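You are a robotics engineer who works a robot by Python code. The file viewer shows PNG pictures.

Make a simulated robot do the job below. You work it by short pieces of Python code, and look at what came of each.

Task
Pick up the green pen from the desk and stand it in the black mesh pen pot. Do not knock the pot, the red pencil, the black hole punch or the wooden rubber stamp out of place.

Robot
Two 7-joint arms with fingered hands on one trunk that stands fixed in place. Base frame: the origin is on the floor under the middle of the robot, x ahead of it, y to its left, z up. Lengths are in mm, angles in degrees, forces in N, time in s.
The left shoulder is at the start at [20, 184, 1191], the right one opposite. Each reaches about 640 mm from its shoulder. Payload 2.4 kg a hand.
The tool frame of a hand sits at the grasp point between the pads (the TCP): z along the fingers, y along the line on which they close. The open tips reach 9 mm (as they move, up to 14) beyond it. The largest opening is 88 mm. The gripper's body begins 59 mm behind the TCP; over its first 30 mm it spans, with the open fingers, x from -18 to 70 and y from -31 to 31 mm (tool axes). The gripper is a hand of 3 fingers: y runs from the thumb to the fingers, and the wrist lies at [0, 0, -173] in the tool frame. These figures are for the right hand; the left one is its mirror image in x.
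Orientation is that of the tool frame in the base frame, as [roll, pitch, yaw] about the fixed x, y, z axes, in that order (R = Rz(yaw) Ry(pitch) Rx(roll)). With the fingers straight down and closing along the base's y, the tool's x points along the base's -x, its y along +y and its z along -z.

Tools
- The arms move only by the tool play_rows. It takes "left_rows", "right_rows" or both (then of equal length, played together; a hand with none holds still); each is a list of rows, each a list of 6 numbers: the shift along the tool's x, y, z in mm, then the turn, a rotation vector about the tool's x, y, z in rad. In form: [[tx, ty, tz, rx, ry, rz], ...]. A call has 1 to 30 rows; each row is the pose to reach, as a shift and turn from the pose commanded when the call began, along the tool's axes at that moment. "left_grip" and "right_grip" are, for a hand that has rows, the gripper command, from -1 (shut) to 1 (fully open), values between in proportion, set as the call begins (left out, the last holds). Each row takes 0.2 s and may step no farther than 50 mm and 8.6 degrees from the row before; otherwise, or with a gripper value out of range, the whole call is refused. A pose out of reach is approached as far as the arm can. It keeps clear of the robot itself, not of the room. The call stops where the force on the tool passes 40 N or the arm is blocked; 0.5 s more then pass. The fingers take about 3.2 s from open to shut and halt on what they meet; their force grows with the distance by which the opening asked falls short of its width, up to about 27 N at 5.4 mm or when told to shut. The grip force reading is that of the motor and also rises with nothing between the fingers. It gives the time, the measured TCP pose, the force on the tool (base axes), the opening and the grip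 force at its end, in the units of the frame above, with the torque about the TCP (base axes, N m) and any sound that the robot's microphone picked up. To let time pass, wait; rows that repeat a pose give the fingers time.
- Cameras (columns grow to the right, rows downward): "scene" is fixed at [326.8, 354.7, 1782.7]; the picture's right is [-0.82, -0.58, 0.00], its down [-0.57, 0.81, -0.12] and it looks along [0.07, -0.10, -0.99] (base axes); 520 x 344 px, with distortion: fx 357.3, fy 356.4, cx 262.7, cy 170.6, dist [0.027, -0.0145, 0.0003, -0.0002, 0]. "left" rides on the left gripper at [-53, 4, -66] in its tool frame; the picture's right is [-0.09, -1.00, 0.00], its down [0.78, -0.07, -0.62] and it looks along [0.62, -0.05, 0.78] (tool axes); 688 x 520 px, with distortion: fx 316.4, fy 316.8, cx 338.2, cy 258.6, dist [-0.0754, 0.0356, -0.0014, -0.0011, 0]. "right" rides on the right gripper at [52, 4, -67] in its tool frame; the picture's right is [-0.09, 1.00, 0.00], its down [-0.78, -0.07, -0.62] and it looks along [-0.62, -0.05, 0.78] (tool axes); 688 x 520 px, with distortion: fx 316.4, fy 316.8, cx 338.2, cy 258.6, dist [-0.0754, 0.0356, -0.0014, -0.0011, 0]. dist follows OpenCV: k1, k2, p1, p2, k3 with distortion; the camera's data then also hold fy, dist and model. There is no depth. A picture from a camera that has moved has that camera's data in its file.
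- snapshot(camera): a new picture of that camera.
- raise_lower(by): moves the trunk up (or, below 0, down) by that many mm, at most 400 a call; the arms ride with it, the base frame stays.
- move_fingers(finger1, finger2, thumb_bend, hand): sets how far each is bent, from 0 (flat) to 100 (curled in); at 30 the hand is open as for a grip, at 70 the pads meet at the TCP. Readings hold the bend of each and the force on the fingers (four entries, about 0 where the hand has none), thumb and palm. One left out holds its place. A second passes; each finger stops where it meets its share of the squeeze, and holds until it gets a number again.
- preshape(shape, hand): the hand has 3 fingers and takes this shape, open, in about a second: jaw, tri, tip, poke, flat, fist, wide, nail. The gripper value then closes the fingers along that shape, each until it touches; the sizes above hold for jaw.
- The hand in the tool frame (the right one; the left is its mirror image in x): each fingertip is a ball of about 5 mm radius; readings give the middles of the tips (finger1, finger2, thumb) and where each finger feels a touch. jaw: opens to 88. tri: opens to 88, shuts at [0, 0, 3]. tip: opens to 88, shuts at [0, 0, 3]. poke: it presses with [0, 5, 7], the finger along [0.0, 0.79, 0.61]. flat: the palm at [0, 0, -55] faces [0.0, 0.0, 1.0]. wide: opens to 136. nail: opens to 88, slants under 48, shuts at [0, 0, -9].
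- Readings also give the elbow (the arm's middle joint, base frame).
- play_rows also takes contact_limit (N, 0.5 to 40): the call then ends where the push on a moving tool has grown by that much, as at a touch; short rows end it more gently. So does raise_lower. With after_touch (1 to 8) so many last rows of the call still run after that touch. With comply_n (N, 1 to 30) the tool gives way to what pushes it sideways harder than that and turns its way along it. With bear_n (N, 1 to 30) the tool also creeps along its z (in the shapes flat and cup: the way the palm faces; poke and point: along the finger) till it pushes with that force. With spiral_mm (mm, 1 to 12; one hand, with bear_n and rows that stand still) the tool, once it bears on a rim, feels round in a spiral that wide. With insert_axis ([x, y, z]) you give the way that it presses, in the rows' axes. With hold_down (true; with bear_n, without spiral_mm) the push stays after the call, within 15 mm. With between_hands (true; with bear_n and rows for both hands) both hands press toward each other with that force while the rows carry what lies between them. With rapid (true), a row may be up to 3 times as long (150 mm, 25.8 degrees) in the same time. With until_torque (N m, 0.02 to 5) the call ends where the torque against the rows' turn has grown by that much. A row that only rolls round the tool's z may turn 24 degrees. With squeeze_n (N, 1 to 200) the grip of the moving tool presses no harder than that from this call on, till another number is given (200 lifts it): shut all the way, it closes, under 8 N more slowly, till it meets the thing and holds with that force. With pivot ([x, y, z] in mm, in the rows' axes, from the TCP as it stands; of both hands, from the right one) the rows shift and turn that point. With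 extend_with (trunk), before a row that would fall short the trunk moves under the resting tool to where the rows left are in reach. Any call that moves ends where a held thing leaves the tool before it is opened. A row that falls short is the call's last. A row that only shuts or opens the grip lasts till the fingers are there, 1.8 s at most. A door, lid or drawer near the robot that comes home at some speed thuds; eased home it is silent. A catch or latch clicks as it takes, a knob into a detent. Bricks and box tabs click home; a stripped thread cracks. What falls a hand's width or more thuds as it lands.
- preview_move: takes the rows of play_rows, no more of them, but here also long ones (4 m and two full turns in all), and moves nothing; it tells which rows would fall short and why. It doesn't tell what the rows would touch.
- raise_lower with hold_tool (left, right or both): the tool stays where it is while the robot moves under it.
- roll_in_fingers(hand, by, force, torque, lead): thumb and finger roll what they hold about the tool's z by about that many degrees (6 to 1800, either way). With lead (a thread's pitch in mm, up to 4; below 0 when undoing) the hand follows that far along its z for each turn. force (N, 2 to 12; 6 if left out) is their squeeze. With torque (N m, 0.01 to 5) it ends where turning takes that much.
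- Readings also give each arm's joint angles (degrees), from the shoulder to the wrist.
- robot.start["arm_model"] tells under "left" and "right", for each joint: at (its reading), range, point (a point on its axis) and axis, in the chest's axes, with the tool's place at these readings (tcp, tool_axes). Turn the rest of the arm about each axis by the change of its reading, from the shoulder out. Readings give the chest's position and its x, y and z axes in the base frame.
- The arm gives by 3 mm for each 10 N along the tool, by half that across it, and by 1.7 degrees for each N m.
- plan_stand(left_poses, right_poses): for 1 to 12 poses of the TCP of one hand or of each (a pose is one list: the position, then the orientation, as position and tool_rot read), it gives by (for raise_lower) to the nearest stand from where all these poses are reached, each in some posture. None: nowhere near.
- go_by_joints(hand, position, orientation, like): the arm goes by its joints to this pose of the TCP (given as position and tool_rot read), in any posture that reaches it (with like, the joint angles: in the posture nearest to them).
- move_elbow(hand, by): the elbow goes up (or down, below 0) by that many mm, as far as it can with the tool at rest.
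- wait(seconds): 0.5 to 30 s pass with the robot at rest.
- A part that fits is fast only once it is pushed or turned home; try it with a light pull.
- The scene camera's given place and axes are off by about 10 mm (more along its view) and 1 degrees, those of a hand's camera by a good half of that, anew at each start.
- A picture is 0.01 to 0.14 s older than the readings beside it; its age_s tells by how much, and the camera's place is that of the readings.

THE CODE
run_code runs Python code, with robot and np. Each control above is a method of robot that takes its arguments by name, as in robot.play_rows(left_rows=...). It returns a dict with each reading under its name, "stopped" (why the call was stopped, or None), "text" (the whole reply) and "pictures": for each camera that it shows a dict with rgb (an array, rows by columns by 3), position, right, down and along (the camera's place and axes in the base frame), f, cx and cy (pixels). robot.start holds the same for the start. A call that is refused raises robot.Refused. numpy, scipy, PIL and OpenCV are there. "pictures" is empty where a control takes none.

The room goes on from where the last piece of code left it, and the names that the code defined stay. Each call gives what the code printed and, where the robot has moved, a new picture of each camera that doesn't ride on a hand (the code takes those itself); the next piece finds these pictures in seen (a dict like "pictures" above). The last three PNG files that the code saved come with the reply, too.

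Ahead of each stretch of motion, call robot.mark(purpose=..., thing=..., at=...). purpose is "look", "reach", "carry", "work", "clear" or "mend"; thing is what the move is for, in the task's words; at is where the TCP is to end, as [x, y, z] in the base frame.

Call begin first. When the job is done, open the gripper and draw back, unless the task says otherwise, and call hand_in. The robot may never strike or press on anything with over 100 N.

Request:
begin()

```text
The code runs in /workdir/runs/start0.
time_s: 0.0
left_position: [279.5, 329.6, 1157.6]
left_tool_rot: [180.0, 0.0, -180.0]
left_wrist_force: [0.0, -0.1, -0.3]
left_ft_torque: [-0.01, 0.0, 0.0]
left_grip_width: 87.7
left_grip_force: 0.1
left_shape: jaw
left_bend: [30.0, 30.0, 30.0]
left_finger forces: [0.1, 0.1, 0.1, 0.1, 0.0, 0.0]
left_fingertips: [[-8.0, 49.1, 3.3], [8.3, 48.5, 3.2], [0.2, -50.1, 3.3]]
left_joint angles: [162.5, 2.3, -33.8, 102.3, 8.8, -62.1, 52.8]
left_elbow: [110.7, 209.1, 1413.3]
right_position: [275.6, 12.7, 1106.4]
right_tool_rot: [-180.0, 0.0, -179.9]
right_wrist_force: [-0.1, 0.1, 0.4]
right_ft_torque: [0.04, 0.0, 0.0]
right_grip_width: 87.7
right_grip_force: 0.0
right_shape: jaw
right_bend: [30.0, 30.0, 30.0]
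right_finger forces: [0.0, 0.1, 0.1, 0.0, 0.1, 0.0]
right_fingertips: [[8.0, 48.8, 3.8], [-8.3, 48.7, 4.4], [0.4, -49.1, 3.1]]
right_joint angles: [144.5, -0.7, 51.1, 100.9, -31.6, -58.6, -26.9]
right_elbow: [171.8, -162.2, 1375.5]
trunk travel left (down, up): [-404.0, 426.0]
chest position: [-0.1, -0.3, 1190.2]
chest axes: [[1.0, 0.0004, -0.0002], [-0.0004, 1.0, -0.0001], [0.0002, 0.0001, 1.0]]
at 0 s; pictures: scene
```

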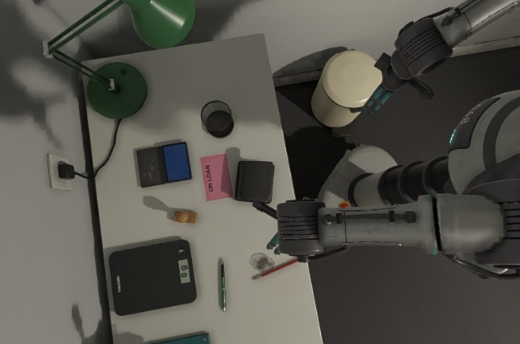

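```python
from PIL import Image
import cv2
print(robot.start.keys())
print(robot.start['arm_model'])
P={}
for c in ['scene','left','right']:
    r=robot.snapshot(camera=c)
    p=r['pictures'][c]; P[c]=p
    print({k:v for k,v in p.items() if k!='rgb'})
    im=Image.fromarray(p['rgb']); s=3 if c=='scene' else 2
    im.resize((im.width*s,im.height*s),Image.LANCZOS).save(c+'.png')
```

```text
dict_keys(['stopped', 'text', 'time_s', 'left_position', 'left_tool_rot', 'left_wrist_force', 'left_ft_torque', 'left_grip_width', 'left_grip_force', 'left_shape', 'left_bend', 'left_finger forces', 'left_fingertips', 'left_joint angles', 'left_elbow', 'right_position', 'right_tool_rot', 'right_wrist_force', 'right_ft_torque', 'right_grip_width', 'right_grip_force', 'right_shape', 'right_bend', 'right_finger forces', 'right_fingertips', 'right_joint angles', 'right_elbow', 'trunk travel left (down, up)', 'chest position', 'chest axes', 'pictures', 'arm_model'])
{'left': {'at': [162.5, 2.31, -33.83, 102.34, 8.83, -62.05, 52.76], 'range': [[-66.0, 170.0], [-23.0, 147.0], [-147.0, 147.0], [2.0, 144.0], [-164.0, 164.0], [-115.0, 115.0], [-172.0, 172.0]], 'point': [[19.7, 123.1, 0.2], [19.7, 184.2, 0.3], [41.3, 187.1, 68.6], [112.2, 208.4, 221.1], [173.9, 250.3, 210.9], [279.5, 330.7, 140.6], [279.5, 330.7, 85.6]], 'axis': [[0.0, -1.0, -0.0001], [-0.9538, 0.0, 0.3005], [-0.3003, -0.0402, -0.953], [-0.5411, 0.83, 0.1355], [-0.7032, -0.5349, 0.4684], [0.6055, -0.7959, 0.0001], [-0.0003, -0.0001, 1.0]], 'slides': [False, False, False, False, False, False, False], 'tcp': [279.5, 330.7, -32.5], 'tool_axes': [[-1.0, -0.0004, -0.0003], [-0.0004, 1.0, 0.0001], [0.0003, 0.0001, -1.0]]}, 'right': {'at': [144.47, -0.74, 51.08, 100.88, -31.55, -58.6, -26.92], 'range': [[-66.0, 170.0], [-23.0, 147.0],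 [-147.0, 147.0], [2.0, 144.0], [-164.0, 164.0], [-115.0, 115.0], [-172.0, 172.0]], 'point': [[19.7, -123.3, 0.2], [19.7, -184.4, 0.2], [61.4, -183.5, 58.6], [171.9, -161.0, 185.1], [216.7, -103.0, 167.5], [274.8, 11.4, 89.4], [274.9, 11.4, 34.4]], 'axis': [[0.0, -1.0, -0.0001], [0.8139, 0.0001, -0.581], [0.5809, 0.0128, 0.8138], [-0.638, 0.6281, 0.4455], [0.3868, 0.7616, -0.5199], [0.8921, -0.4518, 0.0017], [0.0022, 0.0004, -1.0]], 'slides': [False, False, False, False, False, False, False], 'tcp': [275.2, 11.4, -83.7], 'tool_axes': [[-1.0, -0.001, -0.0022], [-0.001, 1.0, 0.0004], [0.0022, 0.0004, -1.0]]}}
{'position': array([ 326.8,  354.7, 1782.7]), 'right': array([-0.8158, -0.5784,  0.    ]), 'down': array([-0.5741,  0.8098, -0.1209]), 'along': array([ 0.0699, -0.0986, -0.9927]), 'f': 357.3, 'cx': 262.7, 'cy': 170.6, 'fy': 356.4, 'dist': array([ 0.027 , -0.0145,  0.0003, -0.0002,  0.    ]), 'model': 'radial', 'age_s': 0.041}
{'position': array([ 332.3,  335.3, 1222.6]), 'right': array([ 0.0848, -0.9964,  0.0011]), 'down': array([-0.7802, -0.0656,  0.622 ]), 'along': array([-0.6197, -0.0536, -0.783 ]), 'f': 316.4, 'cx': 338.2, 'cy': 258.6, 'fy': 316.8, 'dist': array([-0.0754,  0.0356, -0.0014, -0.0011,  0.    ]), 'model': 'radial', 'age_s': 0.037}
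{'position': array([ 223.9,   16.6, 1171.4]), 'right': array([8.270e-02, 9.966e-01, 6.000e-04]), 'down': array([ 0.7787, -0.065 ,  0.624 ]), 'along': array([ 0.622 , -0.0512, -0.7814]), 'f': 316.4, 'cx': 338.2, 'cy': 258.6, 'fy': 316.8, 'dist': array([-0.0754,  0.0356, -0.0014, -0.0011,  0.    ]), 'model': 'radial', 'age_s': 0.044}
at 0 s; pictures: scene.png, left.png, right.png
```

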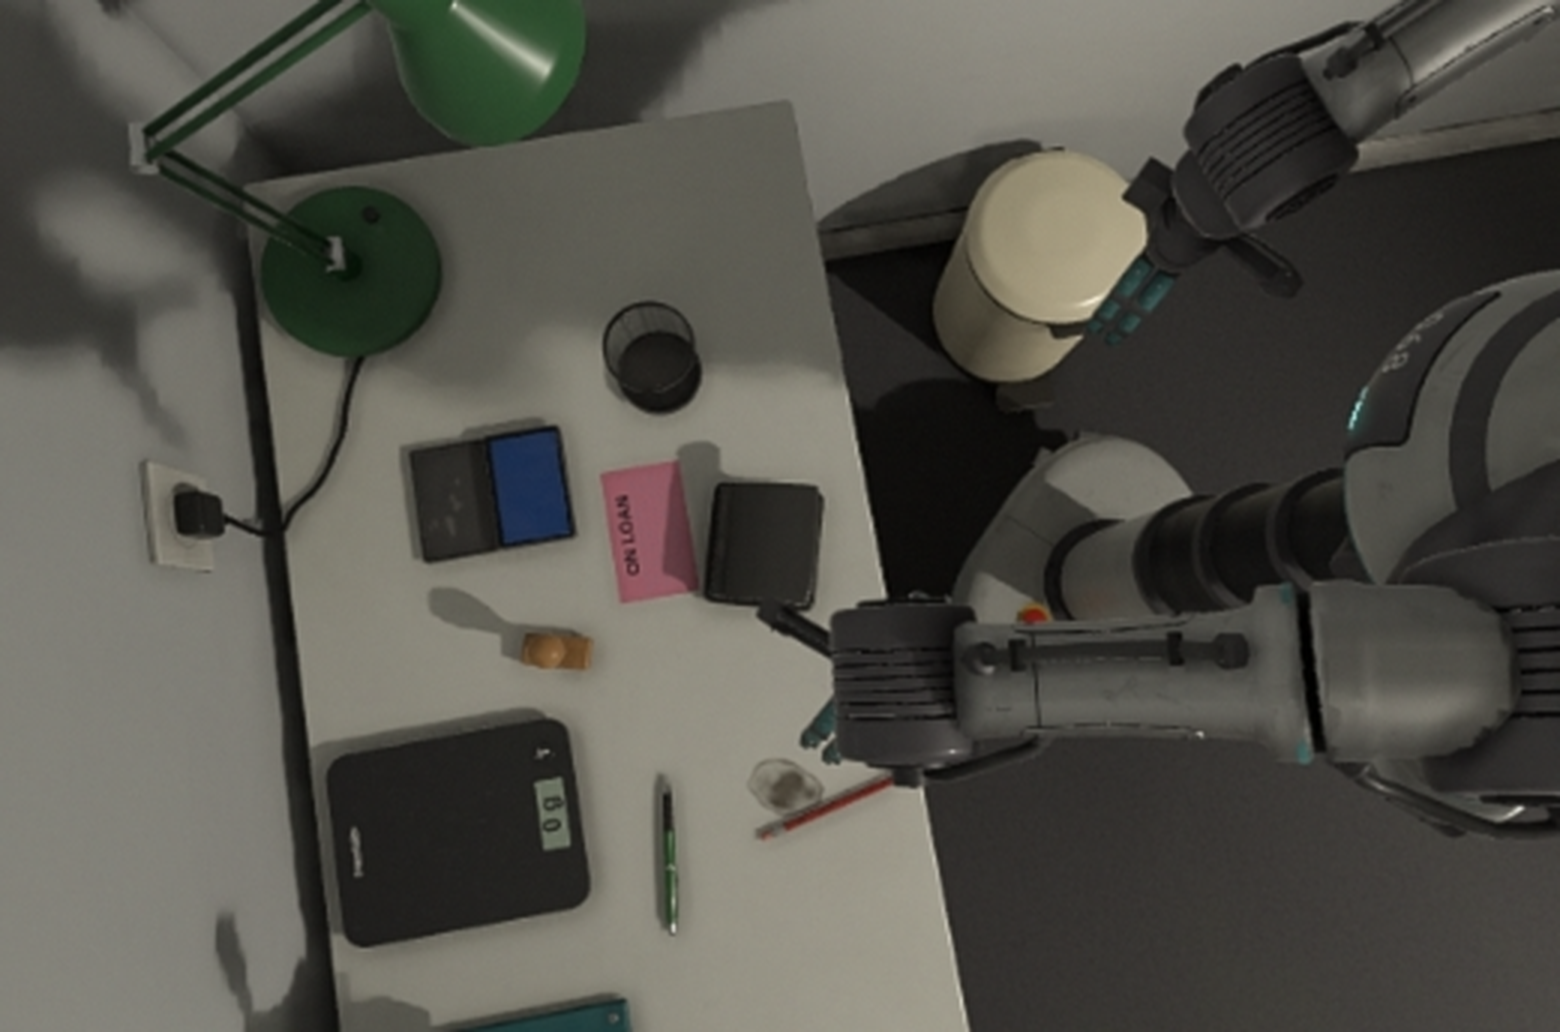

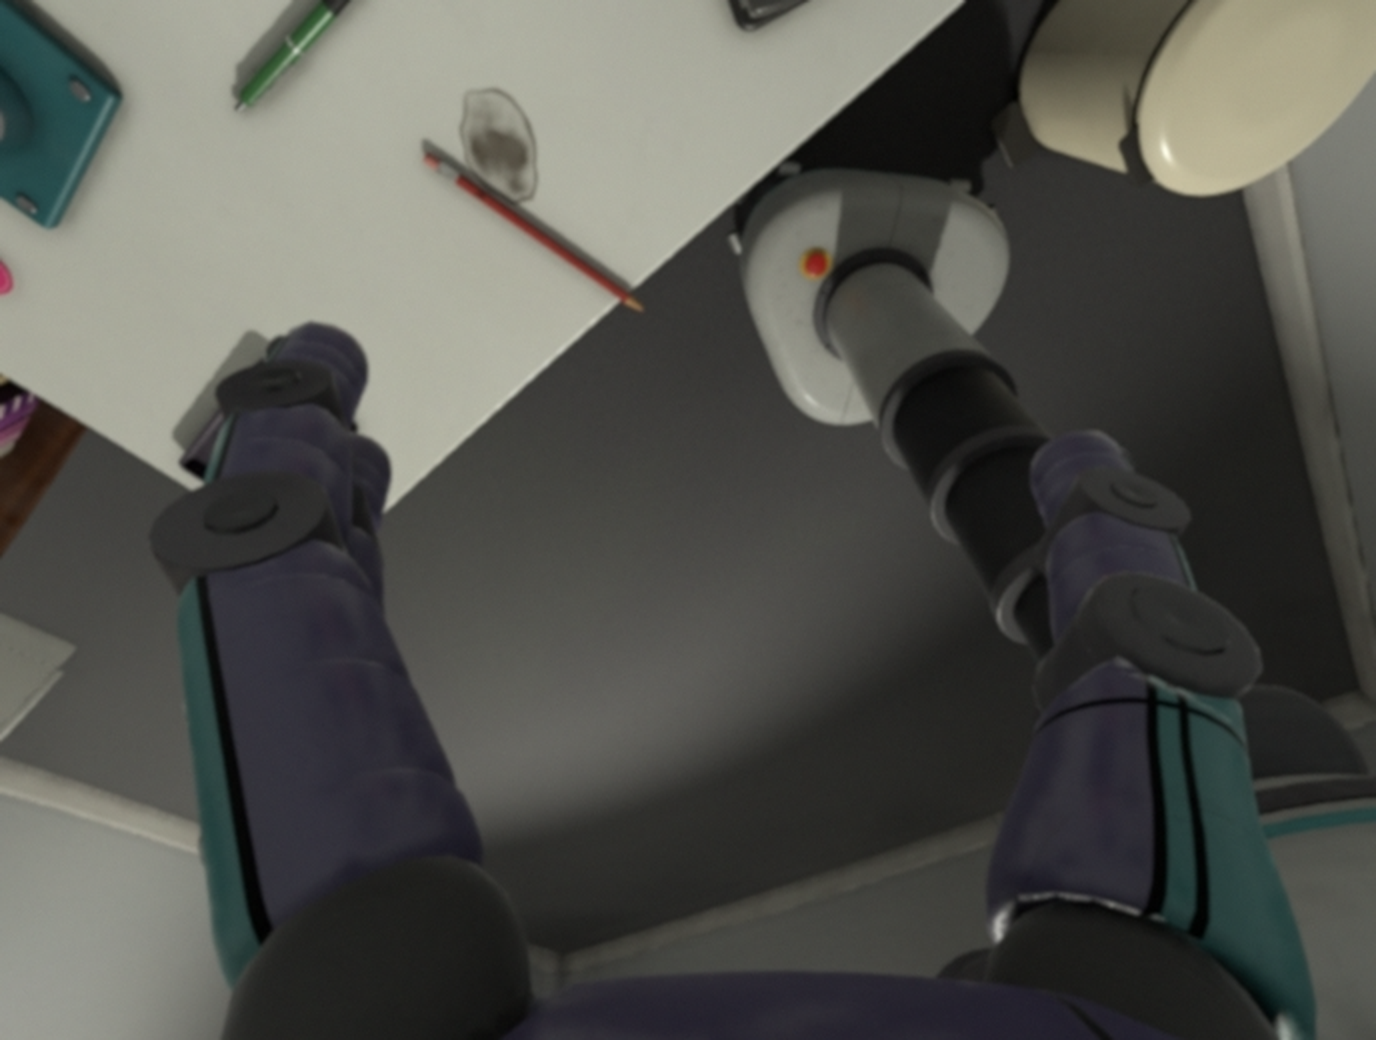

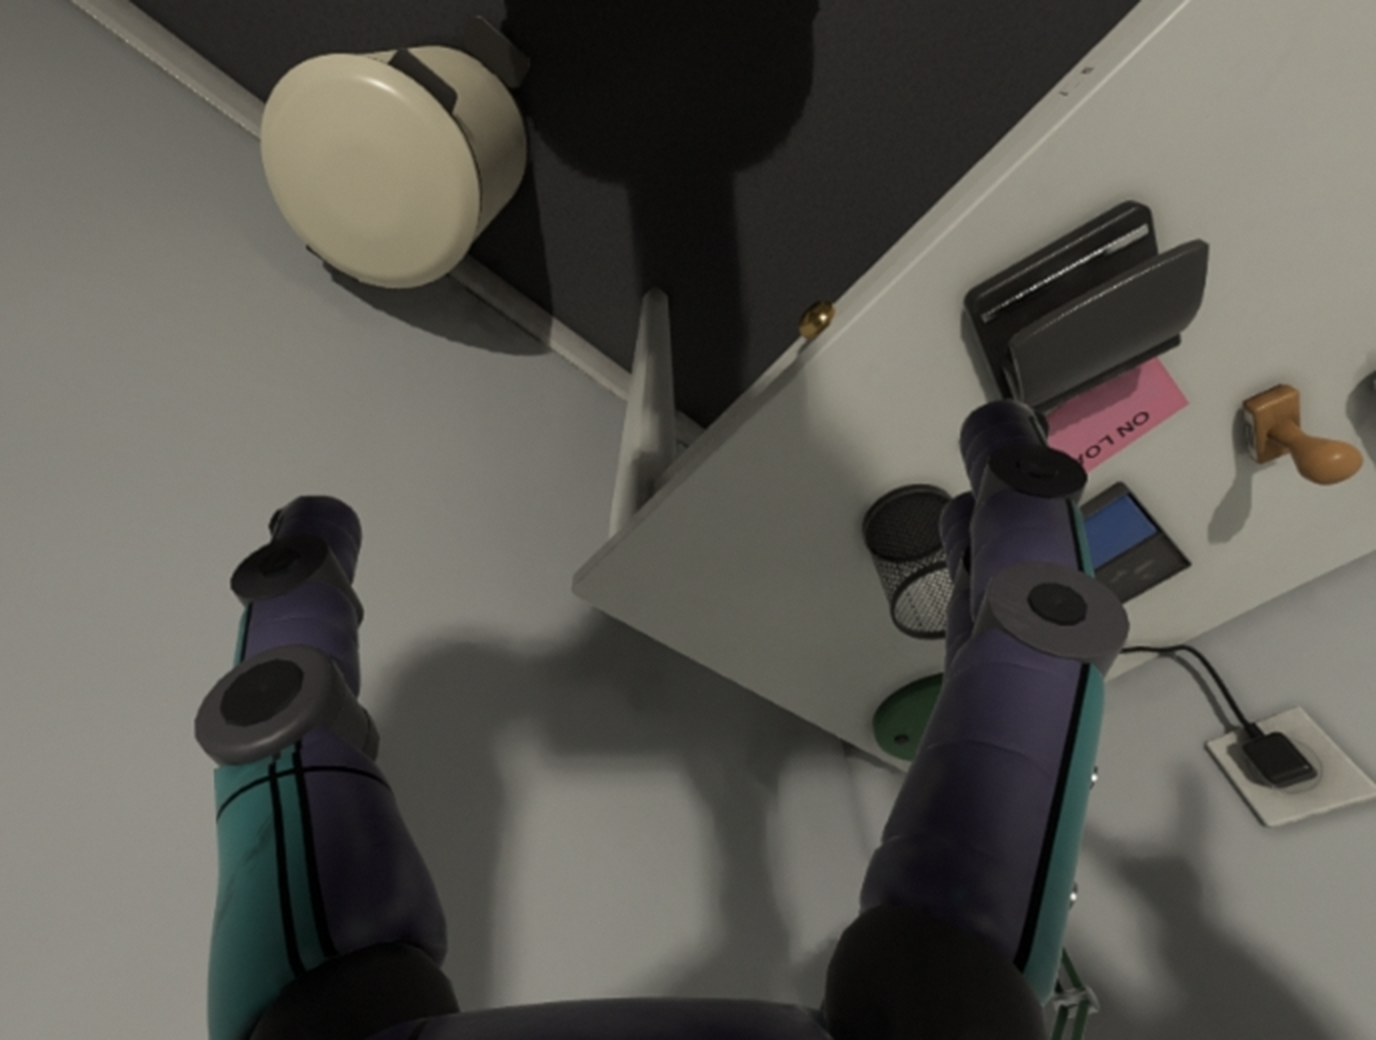

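```python
from scipy.spatial.transform import Rotation as Rot, Slerp
np.set_printoptions(precision=2,suppress=True)
def K(p): return np.array([[p['f'],0,p['cx']],[0,p['fy'],p['cy']],[0,0,1.]])
def ray(p,uv,s=1):
    u=(np.array(uv,float)+.5)/s-.5
    x,y=cv2.undistortPoints(u.reshape(1,1,2),K(p),p['dist']).ravel()
    d=p['right']*x+p['down']*y+p['along']
    return np.array(p['position'],float),d/np.linalg.norm(d)
def tri(*rs):
    A=0;b=0
    for o,d in rs:
        M=np.eye(3)-np.outer(d,d);A=A+M;b=b+M@o
    X=np.linalg.solve(A,b)
    return X,[round(float(np.linalg.norm(np.cross(X-o,d))),1) for o,d in rs]
def onz(p,uv,z,s=1):
    o,d=ray(p,uv,s);return o+d*(z-o[2])/d[2]
def proj(p,X):
    X=np.atleast_2d(X)-p['position']
    C=np.stack([X@p['right'],X@p['down'],X@p['along']],1)
    return cv2.projectPoints(C,np.zeros(3),np.zeros(3),K(p),p['dist'])[0].reshape(-1,2)
S,L,R_=P['scene'],P['left'],P['right']
for n,a,b in [('pen end',(673,932),(238,109)),('pen ring',(671,866),(294,46)),('eraser',(758,835),(426,158)),('teal',(626,1000),(121,95)),('stain',(786,787),(497,153))]:
    print(n,tri(ray(S,a,3),ray(L,b,2)))
for n,a,b in [('card',(621,602),(1188,403)),('desk corner',(790,101),(574,590)),('ink',(577,537),(1124,482)),('ink2',(424,562),(1191,564)),('stamp',(545,651),(1328,461)),('potbase',(660,371),(913,525)),('lampbtn',(371,214),(901,739))]:
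    print(n,tri(ray(S,a,3),ray(R_,b,2)))
def crop(p,box,s,name):
    im=Image.fromarray(p['rgb']).crop(box); im.resize((im.width*s,im.height*s),Image.BICUBIC).save(name)
crop(S,(190,245,260,325),12,'a.png');crop(S,(185,85,255,155),12,'b.png');crop(R_,(415,225,505,335),9,'c.png')
```

```text
pen end (array([259.09, 649.81, 687.73]), [2.1, 2.1])
pen ring (array([298.4 , 602.6 , 678.55]), [3.2, 3.2])
eraser (array([236.95, 529.67, 656.62]), [3.8, 3.8])
teal (array([260.27, 724.3 , 695.74]), [2.8, 2.8])
stain (array([240.91, 476.32, 639.19]), [2.9, 2.9])
card (array([489.59, 414.79, 726.05]), [5.5, 5.5])
desk corner (array([ 651.46, -111.1 ,  730.7 ]), [9.3, 9.3])
ink (array([562.84, 387.15, 729.79]), [6.3, 6.3])
ink2 (array([670.61, 493.19, 729.69]), [6.7, 6.7])
stamp (array([510.65, 487.46, 788.53]), [5.7, 5.7])
potbase (array([593.48, 203.7 , 733.44]), [6.1, 6.1])
lampbtn (array([922.88, 239.8 , 745.67]), [8.7, 8.7])
at 0 s; pictures: a.png, b.png, c.png
```

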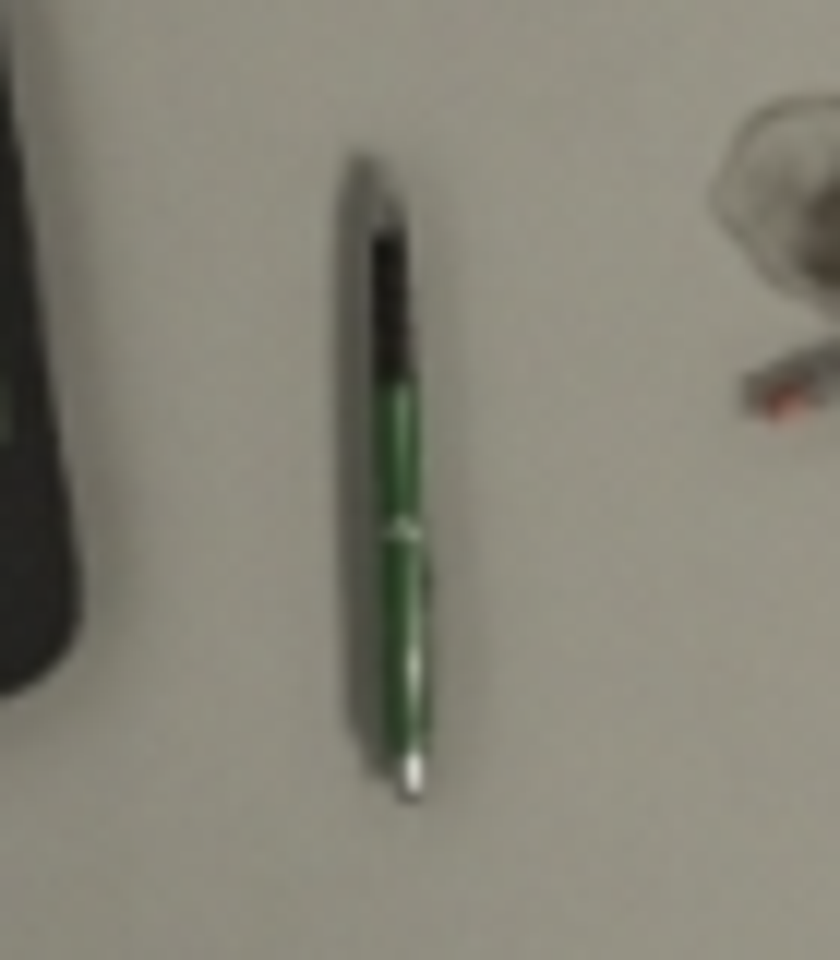

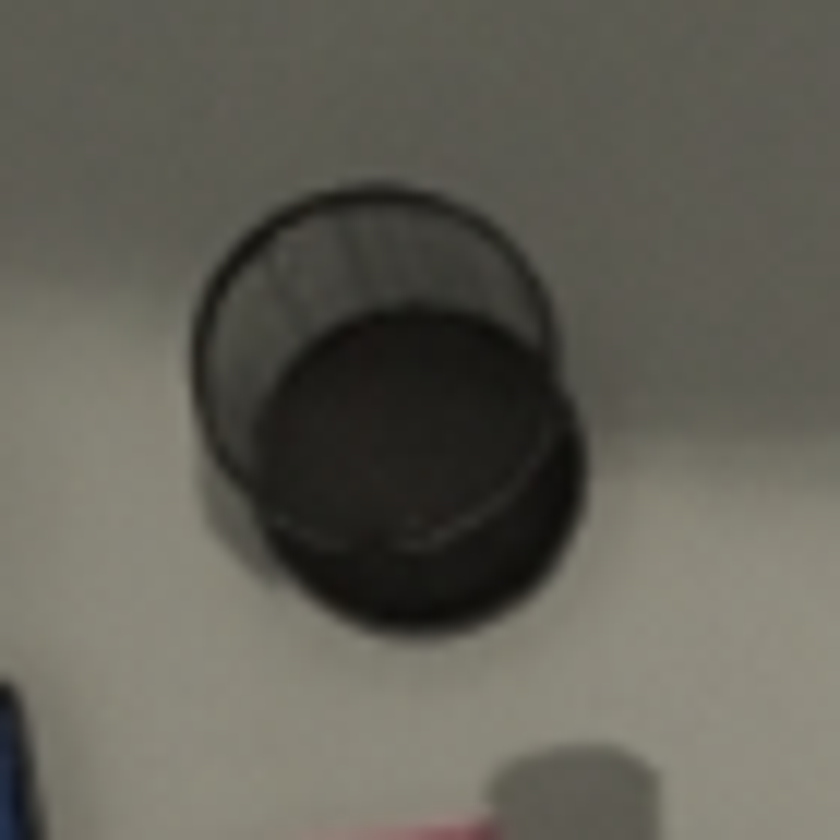

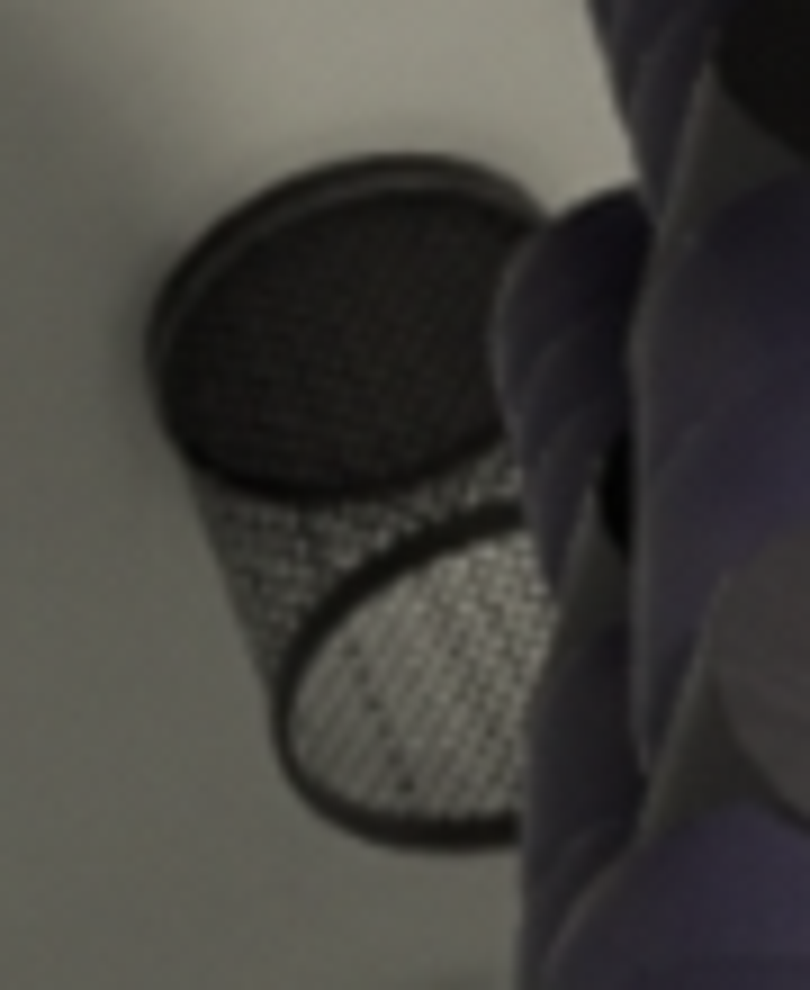

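```python
from scipy.optimize import least_squares
def adj(p,v):
    q=dict(p);Rm=Rot.from_rotvec(np.radians(v[3:])).as_matrix()
    q['position']=p['position']+v[:3]
    for k in('right','down','along'):q[k]=Rm@p[k]
    return q
px=lambda uv,s:(np.array(uv,float)+.5)/s-.5
obs=[('pen end',5,(673,934),'left',(237,110)),('pen ring',7,(671,867),'left',(294,46)),('eraser',4,(757,836),'left',(425,157)),('stain',0,(786,787),'left',(497,153)),('grip',7,(669,831),'left',(330,6)),
('card',0,(621,602),'right',(1188,403)),('corner',0,(791,100),'right',(573,591)),('ink2',6,(424,562),'right',(1191,564)),('potbase',4,(660,372),'right',(910,523)),('stamp',None,(545,651),'right',(1328,461)),('btn',None,(371,214),'right',(901,739))]
X0=np.array([onz(S,o[2],725,3) for o in obs])
def res(v):
    cams={c:adj(P[c],v[6*i:6*i+6]) for i,c in enumerate(['scene','left','right'])}
    z=v[18];X=v[19:].reshape(-1,3);r=[v[:3]/[7,7,12],v[3:6]/.7,v[6:9]/3.5,v[9:12]/.4,v[12:15]/3.5,v[15:18]/.4]
    for o,x in zip(obs,X):
        r+=[(proj(cams['scene'],x)[0]-px(o[2],3))/.6,(proj(cams[o[3]],x)[0]-px(o[4],2))/.9]
        if o[1] is not None:r.append([(x[2]-z-o[1])/2])
    return np.concatenate(r)
s=least_squares(res,np.r_[np.zeros(18),725,X0.ravel()])
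print(s.cost,s.x[:18].reshape(3,6),s.x[18],np.sqrt(np.diag(np.linalg.inv(s.jac.T@s.jac)))[18:22])
for o,x in zip(obs,s.x[19:].reshape(-1,3)):print(o[0],x)
S2=adj(S,s.x[:6]);R2=adj(R_,s.x[12:18]);zd=s.x[18]
tip=onz(S2,(190+385/12-.5,245+160/12-.5),zd+5);end=s.x[19:22];print('tip',tip,np.linalg.norm(tip-end))
print('rim',tri(ray(S2,(185+377/12-.5,85+370/12-.5)),ray(R2,(415+495/9-.5,225+675/9-.5))))
for n,uv,h in [('punch',(716,483),50),('punch',(823,486),70),('punch',(812,608),70),('punch',(705,600),50),('scale',(590,895),20),('scale',(565,720),20),('lamp',(490,140),350)]:print(n,onz(S2,uv,zd+h,3))
print('punch top',tri(ray(S2,(812,607),3),ray(R2,(1203,242),2)),tri(ray(S2,(820,487),3),ray(R2,(1012,343),2)))
def pose(p,Rm):return [float(a) for a in p]+[float(a) for a in Rot.from_matrix(Rm).as_euler('xyz',degrees=True)]
u=(tip-end);u[2]=0;u/=np.linalg.norm(u);print(u)
for sg,g in[(1,end+u*35),(-1,tip-u*35)]:
    x=sg*u;z=np.array([0,0,-1.]);R0=np.c_[x,np.cross(z,x),z]
    for lean in(0,5,10,15,20,25):
        Rm=Rot.from_rotvec(u*np.radians(lean)).as_matrix()@R0
        r=robot.plan_stand(left_poses=[pose(g+[0,0,5],Rm)])
        print(sg,g,lean,Rm[:,2],r['text'] if isinstance(r,dict) else r)
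```

```text
6.805510846169289 [[ 2.27 -4.36 -2.18 -0.71 -0.09 -0.53]
 [-0.3   1.62 -1.1   0.14 -0.02  0.27]
 [-0.27 -0.53  1.29  0.19 -0.17 -0.09]] 745.7583895551405 [9.24 4.06 7.8  9.35]
pen end [267.38 616.09 750.85]
pen ring [304.26 568.78 752.85]
eraser [250.65 499.51 749.7 ]
stain [255.57 450.72 746.11]
grip [325.18 542.74 752.46]
card [485.86 397.77 746.21]
corner [ 645.19 -117.58  746.12]
ink2 [662.04 473.05 750.96]
potbase [586.73 191.84 749.55]
stamp [507.14 469.06 805.65]
btn [909.85 226.72 763.77]
tip [355.74 503.87 750.76] 142.8265560092721
rim (array([588.06, 190.84, 838.21]), [1.9, 1.9])
punch [470.93 255.36 795.76]
punch [386.48 203.86 815.76]
punch [331.57 300.98 815.76]
punch [416.28 349.89 795.76]
scale [349.42 627.2  765.76]
scale [460.99 514.6  765.76]
lamp [ 687.07  180.12 1095.76]
punch top (array([335.55, 299.12, 819.69]), [3.7, 3.7]) (array([389.32, 205.88, 819.27]), [1.6, 1.6])
[ 0.62 -0.79  0.  ]
1 [289.04 588.59 750.85] 0 [ 0.  0. -1.] by: None
1 [289.04 588.59 750.85] 5 [ 0.07  0.05 -1.  ] by: None
1 [289.04 588.59 750.85] 10 [ 0.14  0.11 -0.98] by: None
1 [289.04 588.59 750.85] 15 [ 0.2   0.16 -0.97] by: None
1 [289.04 588.59 750.85] 20 [ 0.27  0.21 -0.94] by: -300.0
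1 [289.04 588.59 750.85] 25 [ 0.33  0.26 -0.91] by: -300.0
-1 [334.09 531.37 750.76] 0 [ 0.  0. -1.] by: None
-1 [334.09 531.37 750.76] 5 [ 0.07  0.05 -1.  ] by: None
-1 [334.09 531.37 750.76] 10 [ 0.14  0.11 -0.98] by: None
-1 [334.09 531.37 750.76] 15 [ 0.2   0.16 -0.97] by: -300.0
-1 [334.09 531.37 750.76] 20 [ 0.27  0.21 -0.94] by: -300.0
-1 [334.09 531.37 750.76] 25 [ 0.33  0.26 -0.91] by: -300.0
at 0 s; pictures: scene
```

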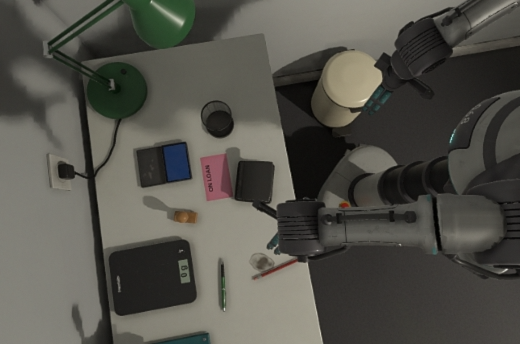

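```python
st=robot.start
def cur(r):return np.array(r['left_position']),Rot.from_euler('xyz',r['left_tool_rot'],degrees=True).as_matrix()
def row(p0,R0,p,Rm):return [float(a) for a in np.r_[R0.T@(p-p0),Rot.from_matrix(R0.T@Rm).as_rotvec()]]
p0,R0=cur(st)
def Rg(sg,lean,u):
    x=sg*u;z=np.array([0,0,-1.]);return Rot.from_rotvec(u*np.radians(lean)).as_matrix()@np.c_[x,np.cross(z,x),z]
for sg,g in[(1,end+u*35),(-1,tip-u*35)]:
    for lean in(0,5,8,12,16):
        Rm=Rg(sg,lean,u)
        r=robot.preview_move(left_rows=[row(p0,R0,g+[0,0,280],Rm)])
        print(sg,lean,np.linalg.norm(g+[0,0,280]-173*Rm[:,2]-[20,184,1190]).round(),r['text'])
```

```text
1 0 486.0 left hand would fall short: row 1 (row 1: the arm is stretched; short by 30.0 mm and 14.0 degrees; no clear posture reaches the last pose from here; it does with the tool turned by [19.0, -24.0, 0.0] degrees about the base axes; with extend_with the robot looks for a place from which the rows are in reach)
left fingertips at the last pose, as now bent (base frame): [[246.0, 566.0, 1028.0], [256.0, 553.0, 1028.0], [328.0, 621.0, 1028.0]]
1 5 472.0 left hand would fall short: row 1 (row 1: the arm is stretched; short by 12.0 mm and 5.0 degrees; no clear posture reaches the last pose from here; it does with the tool turned by [9.0, -12.0, 0.0] degrees about the base axes; with extend_with the robot looks for a place from which the rows are in reach)
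left fingertips at the last pose, as now bent (base frame): [[246.0, 566.0, 1024.0], [256.0, 553.0, 1024.0], [329.0, 621.0, 1032.0]]
1 8 463.0 every row is in reach
left fingertips at the last pose, as now bent (base frame): [[246.0, 566.0, 1021.0], [256.0, 554.0, 1021.0], [328.0, 621.0, 1035.0]]
1 12 452.0 every row is in reach
left fingertips at the last pose, as now bent (base frame): [[247.0, 567.0, 1018.0], [257.0, 554.0, 1018.0], [328.0, 620.0, 1039.0]]
1 16 441.0 every row is in reach
left fingertips at the last pose, as now bent (base frame): [[248.0, 567.0, 1015.0], [258.0, 555.0, 1015.0], [328.0, 620.0, 1042.0]]
-1 0 469.0 left hand would fall short: row 1 (row 1: the arm is stretched; short by 8.0 mm and 1.0 degrees; no clear posture reaches the last pose from here; it does with the tool turned by [9.0, -12.0, 0.0] degrees about the base axes; with extend_with the robot looks for a place from which the rows are in reach)
left fingertips at the last pose, as now bent (base frame): [[378.0, 557.0, 1028.0], [368.0, 569.0, 1028.0], [295.0, 502.0, 1028.0]]
-1 5 454.0 every row is in reach
left fingertips at the last pose, as now bent (base frame): [[378.0, 557.0, 1032.0], [368.0, 569.0, 1032.0], [295.0, 502.0, 1024.0]]
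-1 8 445.0 every row is in reach
left fingertips at the last pose, as now bent (base frame): [[378.0, 557.0, 1035.0], [368.0, 569.0, 1035.0], [296.0, 502.0, 1021.0]]
-1 12 433.0 every row is in reach
left fingertips at the last pose, as now bent (base frame): [[377.0, 556.0, 1038.0], [367.0, 569.0, 1038.0], [296.0, 503.0, 1018.0]]
-1 16 421.0 every row is in reach
left fingertips at the last pose, as now bent (base frame): [[377.0, 556.0, 1042.0], [367.0, 569.0, 1042.0], [297.0, 503.0, 1014.0]]
at 0 s; pictures: scene
```

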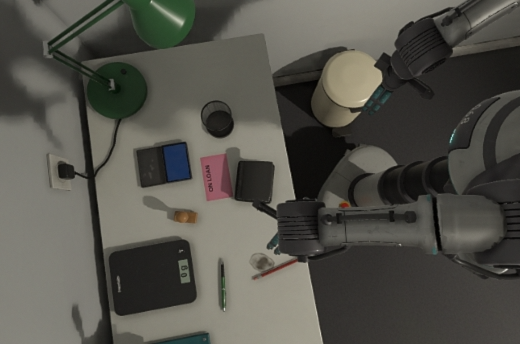

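```python
cmd=[p0.copy(),R0.copy()]
def ease(n):
    t=np.arange(1,n+1)/n;return t*t*(3-2*t)
def rows_to(p,Rm,n):
    pa,Ra=cmd;d=np.array(row(pa,Ra,np.array(p,float),Rm))
    return [[float(a) for a in d*t] for t in ease(n)]
def show(r):
    print('stopped',r['stopped'])
    for k,v in r.items():
        if k.startswith('left') or k in('time_s','chest position','right_position') or 'sound' in k:print(k,v)
def go(p,Rm,n,**kw):
    r=robot.play_rows(left_rows=rows_to(p,Rm,n),**kw)
    cmd[:]=[np.array(p,float),Rm] if not r['stopped'] else cur(r)
    show(r);return r
shots=[]
def shot(name='left.png'):
    r=robot.snapshot(camera='left');p=r['pictures']['left'];shots.append(p)
    im=Image.fromarray(p['rgb']);im.resize((1376,1040),Image.LANCZOS).save(name);return p
g=tip-u*32;Rp=Rg(-1,8,u)
hov=np.array([g[0]-6,g[1]-5,1100.])
print(robot.preview_move(left_rows=rows_to(hov,Rp,11))['text'])
robot.mark(purpose='reach',thing='green pen',at=[float(g[0]),float(g[1]),760.])
r=robot.preshape(shape='nail',hand='left')
r=go(hov,Rp,11,left_grip=-0.42)
L1=shot()
```

```text
every row is in reach
left fingertips at the last pose, as now bent (base frame): [[374.0, 549.0, 1104.0], [364.0, 562.0, 1104.0], [292.0, 495.0, 1090.0]]
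stopped None
time_s 3.6
left_position [328.8, 525.3, 1100.5]
left_tool_rot [172.0, -0.1, 128.3]
left_wrist_force [-0.2, -0.3, 0.4]
left_ft_torque [0.01, -0.04, -0.03]
left_grip_width 24.0
left_grip_force 0.1
left_shape nail
left_bend [63.0, 63.0, 42.0]
left_finger forces [0.0, 0.1, 0.0, 0.0, 0.1, 0.0]
left_fingertips [[-8.5, 18.5, -7.8], [7.8, 18.0, -7.6], [0.2, -19.1, -8.8]]
left_joint angles [136.6, 42.6, -22.7, 46.5, -10.3, -68.6, -5.7]
left_elbow [155.0, 355.2, 1296.3]
right_position [275.8, 12.9, 1106.1]
left joints allow a turn about the tool's z of [180.0, -200.0]
chest position [-0.1, -0.2, 1190.2]
at 4 s; pictures: scene, left.png
```

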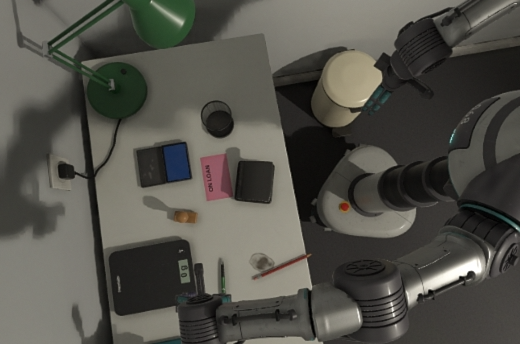

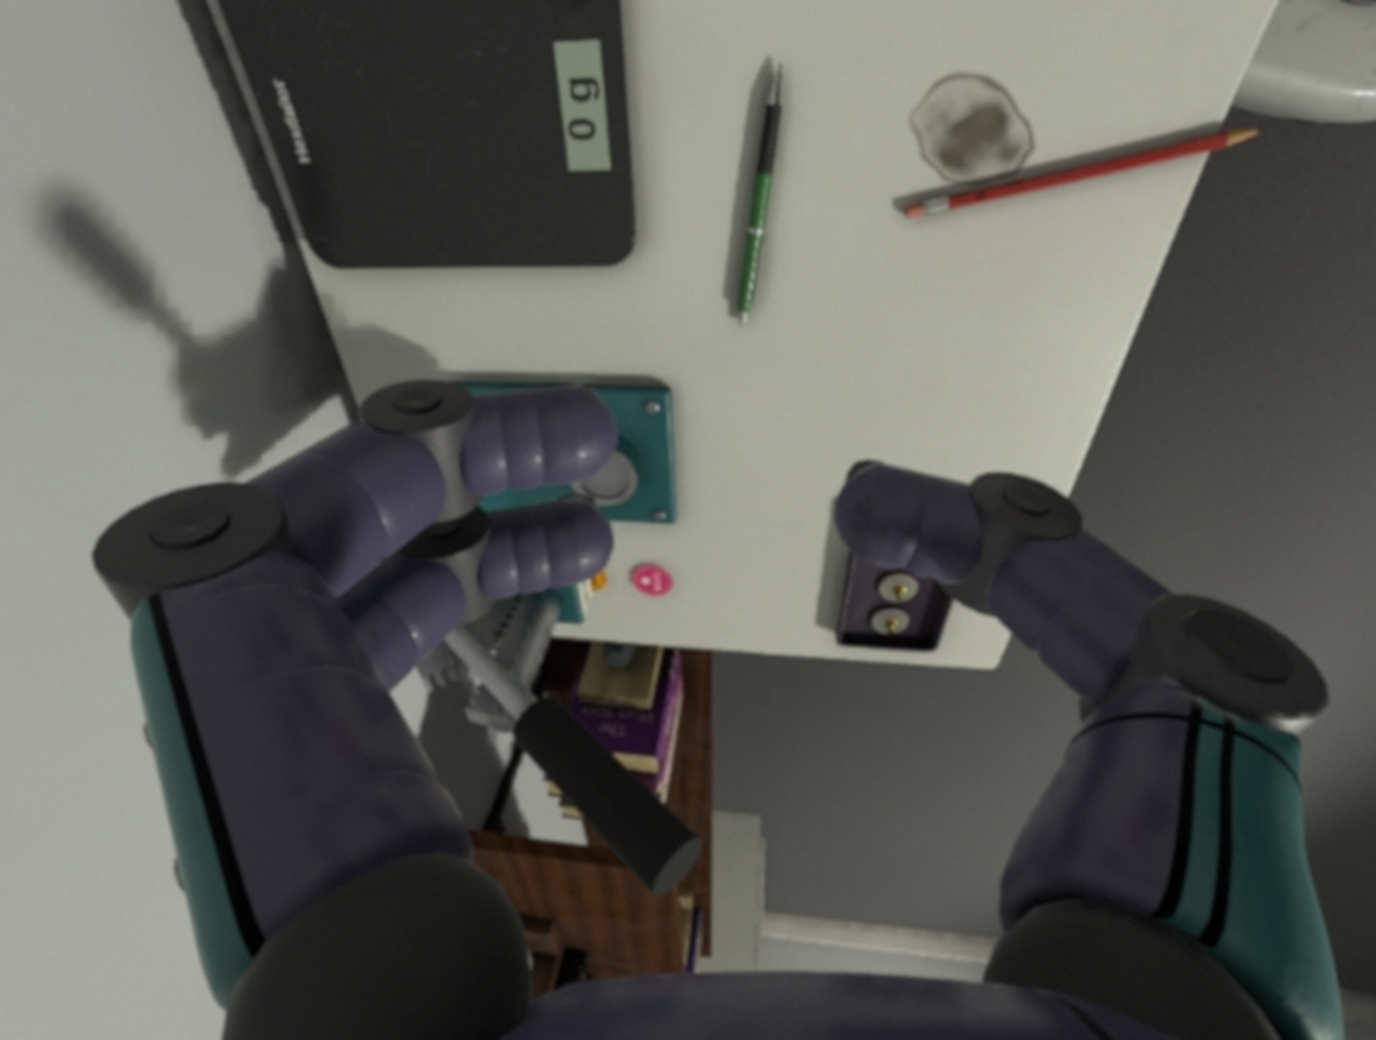

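```python
for n,a,b in [('end',(237,110),(743,323)),('ring',(294,46),(755,231)),('eraser',(425,157),(905,214)),('ptip',(644,310),(1259,131))]:
    print(n,tri(ray(L,a,2),ray(L1,b,2)))
r=robot.raise_lower(by=-270);show(r)
cmd[0]=cmd[0]+[0,0,-270]
L2=shot()
```

```text
end (array([273.71, 590.38, 791.21]), [0.7, 0.7])
ring (array([306.9 , 550.07, 786.57]), [0.8, 0.8])
eraser (array([255.21, 486.21, 781.45]), [0.7, 0.7])
ptip (array([166.31, 344.54, 776.88]), [0.6, 0.6])
stopped None
time_s 7.2
left_position [329.3, 524.6, 830.1]
left_tool_rot [171.9, -0.1, 128.4]
left_wrist_force [0.5, 0.0, 0.7]
left_ft_torque [0.04, 0.0, 0.01]
left_grip_width 24.0
left_grip_force 0.1
left_shape nail
left_bend [63.0, 63.0, 42.0]
left_finger forces [0.0, 0.1, 0.0, 0.0, 0.0, 0.1]
left_fingertips [[-8.5, 18.5, -7.8], [7.8, 18.0, -7.6], [0.2, -19.1, -8.8]]
left_joint angles [136.7, 42.6, -22.4, 46.3, -10.6, -68.9, -5.5]
left_elbow [151.2, 354.3, 1028.2]
right_position [276.9, 12.8, 837.1]
chest position [-1.0, 0.2, 919.2]
at 7 s; pictures: scene, left.png
```

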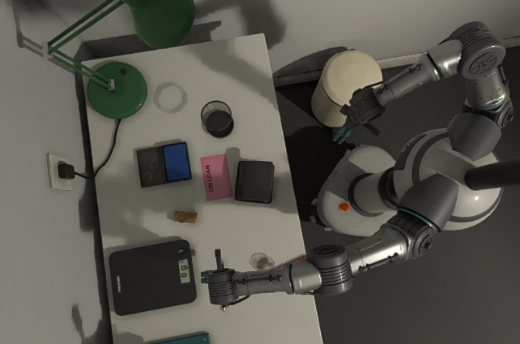

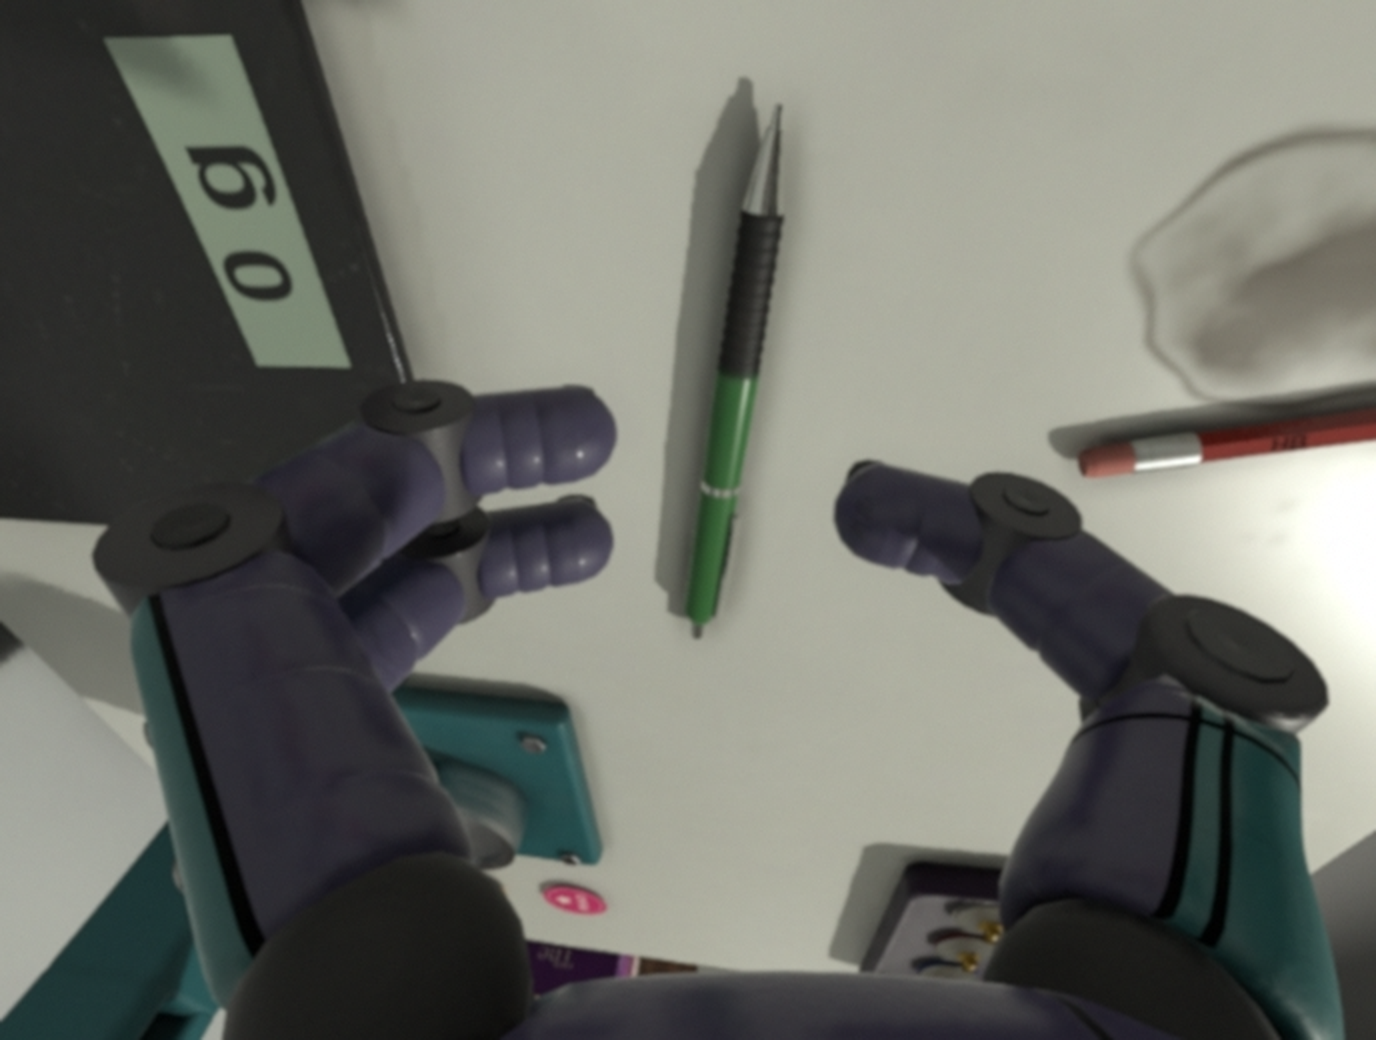

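```python
rl=r
pc,Rc=cur(r)
print(Rc.T@(L2['position']-pc),[Rc.T@L2[k] for k in('right','down','along')])
def adjc(p,v):
    q=dict(p);B=np.c_[p['right'],p['down'],p['along']];B2=B@Rot.from_rotvec(np.radians(v[3:])).as_matrix()
    q['position']=p['position']+B@v[:3];q['right'],q['down'],q['along']=B2.T
    return q
pics={'S':(S,0,3),'L0':(L,1,2),'L1':(L1,1,2),'L2':(L2,1,2),'R':(R_,2,2)}
O={'end':(5,{'S':(673,934),'L0':(237,110),'L1':(743,323),'L2':(697,636)}),
'ring':(8,{'S':(671,867),'L0':(294,46),'L1':(755,231),'L2':(720,492)}),
'grip0':(8,{'S':(669,831),'L0':(330,6),'L1':(764,173),'L2':(738,376)}),
'grip1':(8,{'S':(667,793),'L1':(773,105),'L2':(762,213)}),
'tip':(5,{'L1':(780,65),'L2':(779,104)}),
'eraser':(4,{'S':(757,836),'L0':(425,157),'L1':(905,214),'L2':(1083,464)}),
'ptip':(4,{'L0':(644,310),'L1':(1259,131)}),
'lcd1':(None,{'S':(534,783),'L1':(553,41),'L2':(104,39)}),
'lcd2':(None,{'S':(562,778),'L1':(599,39),'L2':(233,35)}),
'lcd3':(None,{'S':(571,846),'L1':(611,170),'L2':(351,367)}),
'lcd4':(None,{'S':(543,850),'L1':(568,171),'L2':(257,365)}),
'screw1':(None,{'S':(613,1018),'L0':(80,89),'L1':(652,407),'L2':(532,743)}),
'screw2':(None,{'L0':(26,205),'L1':(660,515),'L2':(570,858)}),
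'badge':(3,{'L1':(652,580),'L2':(575,899)}),
'card':(0,{'S':(621,602),'R':(1188,403)}),'corner':(0,{'S':(791,100),'R':(573,591)}),'ink2':(6,{'S':(424,562),'R':(1191,564)}),
'potbase':(4,{'S':(660,372),'R':(910,523)}),'rim':(None,{'S':(649,347),'R':(939.5,599.5)}),'stamp':(None,{'S':(545,651),'R':(1328,461)}),'btn':(None,{'S':(371,214),'R':(901,739)})}
tips=[(pc+Rc@np.array(t),uv) for t,uv in zip(r['left_fingertips'],[(570,435),(572,543),(882,513)])]
print('tips nominal',[proj(L2,t)[0]*2+.5 for t,_ in tips])
def BA(usetips=True,zfix=None):
    X0=np.array([onz(pics[list(o)[0]][0],list(o.values())[0],760,pics[list(o)[0]][2]) for h,o in O.values()])
    def cams(v):return {k:adjc(p,v[6*i:6*i+6]) for k,(p,i,s) in pics.items()}
    def res(v):
        C=cams(v);z=v[18];X=v[19:].reshape(-1,3);r=[v[:3]/[7,7,14],v[3:6]/.7,v[6:9]/4,v[9:12]/.45,v[12:15]/4,v[15:18]/.45]
        for (h,o),x in zip(O.values(),X):
            for k,uv in o.items():r.append((proj(C[k],x)[0]-px(uv,pics[k][2]))/(.6 if k=='S' else 1))
            if h is not None:r.append([(x[2]-z-h)/1.5])
        if usetips:
            for t,uv in tips:r.append((proj(C['L2'],t)[0]-px(uv,2))/4)
        if zfix:r.append([(z-zfix)/1])
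        return np.concatenate(r)
    s=least_squares(res,np.r_[np.zeros(18),760,X0.ravel()])
    print(s.cost,len(s.fun)-len(s.x),s.x[:18].reshape(3,6),s.x[18],np.sqrt(np.diag(np.linalg.inv(s.jac.T@s.jac)))[[18,25,26,27]])
    X=dict(zip(O,s.x[19:].reshape(-1,3)))
    print({k:x.round(1).tolist() for k,x in X.items()})
    return s.x,X,cams(s.x)
BA(False);v,X,C=BA(True)
```

```text
[-51.99   5.3  -67.72] [array([-0.08, -1.  ,  0.  ]), array([ 0.78, -0.07, -0.62]), array([ 0.62, -0.05,  0.79])]
tips nominal [array([532.68, 484.01]), array([543.89, 583.97]), array([834.73, 565.21])]
12.304832535818946 64 [[ 2.61 -6.41 11.26  0.64  0.58  0.13]
 [-3.88  1.4   4.86 -0.23  0.41  0.06]
 [ 1.23  0.82 -2.79 -0.33  0.24  0.03]] 757.6750892308106 [3.53 1.58 1.61 3.72]
{'end': [264.1, 604.0, 762.9], 'ring': [300.1, 558.5, 765.7], 'grip0': [319.9, 533.7, 765.6], 'grip1': [341.0, 507.6, 765.4], 'tip': [352.0, 493.5, 762.6], 'eraser': [247.9, 490.7, 762.1], 'ptip': [156.5, 344.1, 761.8], 'lcd1': [443.7, 567.4, 774.6], 'lcd2': [426.3, 549.7, 775.0], 'lcd3': [383.6, 591.9, 775.4], 'lcd4': [401.1, 609.9, 774.7], 'screw1': [266.2, 688.8, 770.8], 'screw2': [197.9, 755.2, 771.7], 'badge': [148.3, 821.3, 760.5], 'card': [479.2, 391.9, 757.9], 'corner': [638.2, -112.1, 757.8], 'ink2': [651.2, 466.4, 763.2], 'potbase': [579.0, 190.9, 761.5], 'rim': [580.5, 189.9, 847.7], 'stamp': [499.7, 462.1, 815.9], 'btn': [895.0, 226.8, 775.8]}
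14.629561221583478 70 [[ 2.46 -7.18  8.59  0.51  0.57  0.24]
 [-5.03  5.31  2.02 -0.18  0.26  0.21]
 [ 2.06  1.47 -4.4  -0.41  0.39  0.13]] 762.3482135281846 [1.61 0.76 0.99 1.97]
{'end': [264.0, 605.6, 767.6], 'ring': [299.9, 560.1, 770.5], 'grip0': [319.6, 535.2, 770.3], 'grip1': [340.6, 509.0, 770.1], 'tip': [351.6, 494.9, 767.3], 'eraser': [247.4, 492.4, 766.8], 'ptip': [155.6, 346.1, 766.4], 'lcd1': [443.5, 568.5, 779.2], 'lcd2': [426.1, 550.8, 779.6], 'lcd3': [383.5, 593.2, 780.2], 'lcd4': [401.0, 611.1, 779.4], 'screw1': [266.5, 690.3, 775.6], 'screw2': [198.4, 757.0, 776.4], 'badge': [149.1, 823.3, 765.2], 'card': [478.5, 393.0, 762.5], 'corner': [635.8, -109.3, 762.5], 'ink2': [650.1, 467.4, 767.9], 'potbase': [577.5, 192.4, 766.2], 'rim': [579.3, 191.3, 851.5], 'stamp': [499.2, 463.2, 819.9], 'btn': [892.4, 227.9, 780.9]}
at 7 s; pictures: none, as the robot has not moved
```

```python
u=X['tip']-X['end'];u[2]=0;u/=np.linalg.norm(u)
g=X['tip']-29*u+[0,-.5,0];print(g,u)
Rp=Rg(-1,3.5,u)
tgt=np.array([g[0],g[1],779.])
pv=robot.preview_move(left_rows=rows_to(tgt-[0,0,25],Rp,6))['text'];print(pv)
assert pv.startswith('every')
r=go(tgt,Rp,5,left_grip=-0.5)
L3=shot()
print([proj(adjc(L3,v[6:12]),X[k])[0]*2+.5 for k in('tip','grip1','grip0','ring','end')])
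```

```text
[333.57 517.15 767.31] [ 0.62 -0.78  0.  ]
every row is in reach
left fingertips at the last pose, as now bent (base frame): [[352.0, 522.0, 763.0], [342.0, 535.0, 763.0], [318.0, 505.0, 762.0]]
stopped None
time_s 8.7
left_position [332.6, 516.3, 778.5]
left_tool_rot [176.4, 0.4, 128.3]
left_wrist_force [0.3, -0.4, 0.3]
left_ft_torque [0.01, 0.02, 0.02]
left_grip_width 21.4
left_grip_force 0.0
left_shape nail
left_bend [65.0, 65.0, 44.0]
left_finger forces [0.0, 0.0, 0.1, 0.1, 0.0, 0.1]
left_fingertips [[-7.9, 16.0, -8.4], [8.7, 15.8, -9.0], [-0.8, -16.9, -9.4]]
left_joint angles [125.4, 44.5, -17.4, 43.2, -8.0, -68.2, -5.7]
left_elbow [170.5, 356.4, 994.1]
right_position [276.8, 12.7, 836.6]
left joints allow a turn about the tool's z of [180.0, -190.0]
chest position [-1.0, 0.1, 919.2]
[array([733.53, 220.48]), array([713.93, 371.36]), array([690.39, 564.79]), array([674.18, 686.08]), array([655.56, 814.39])]
at 9 s; pictures: scene, left.png
```

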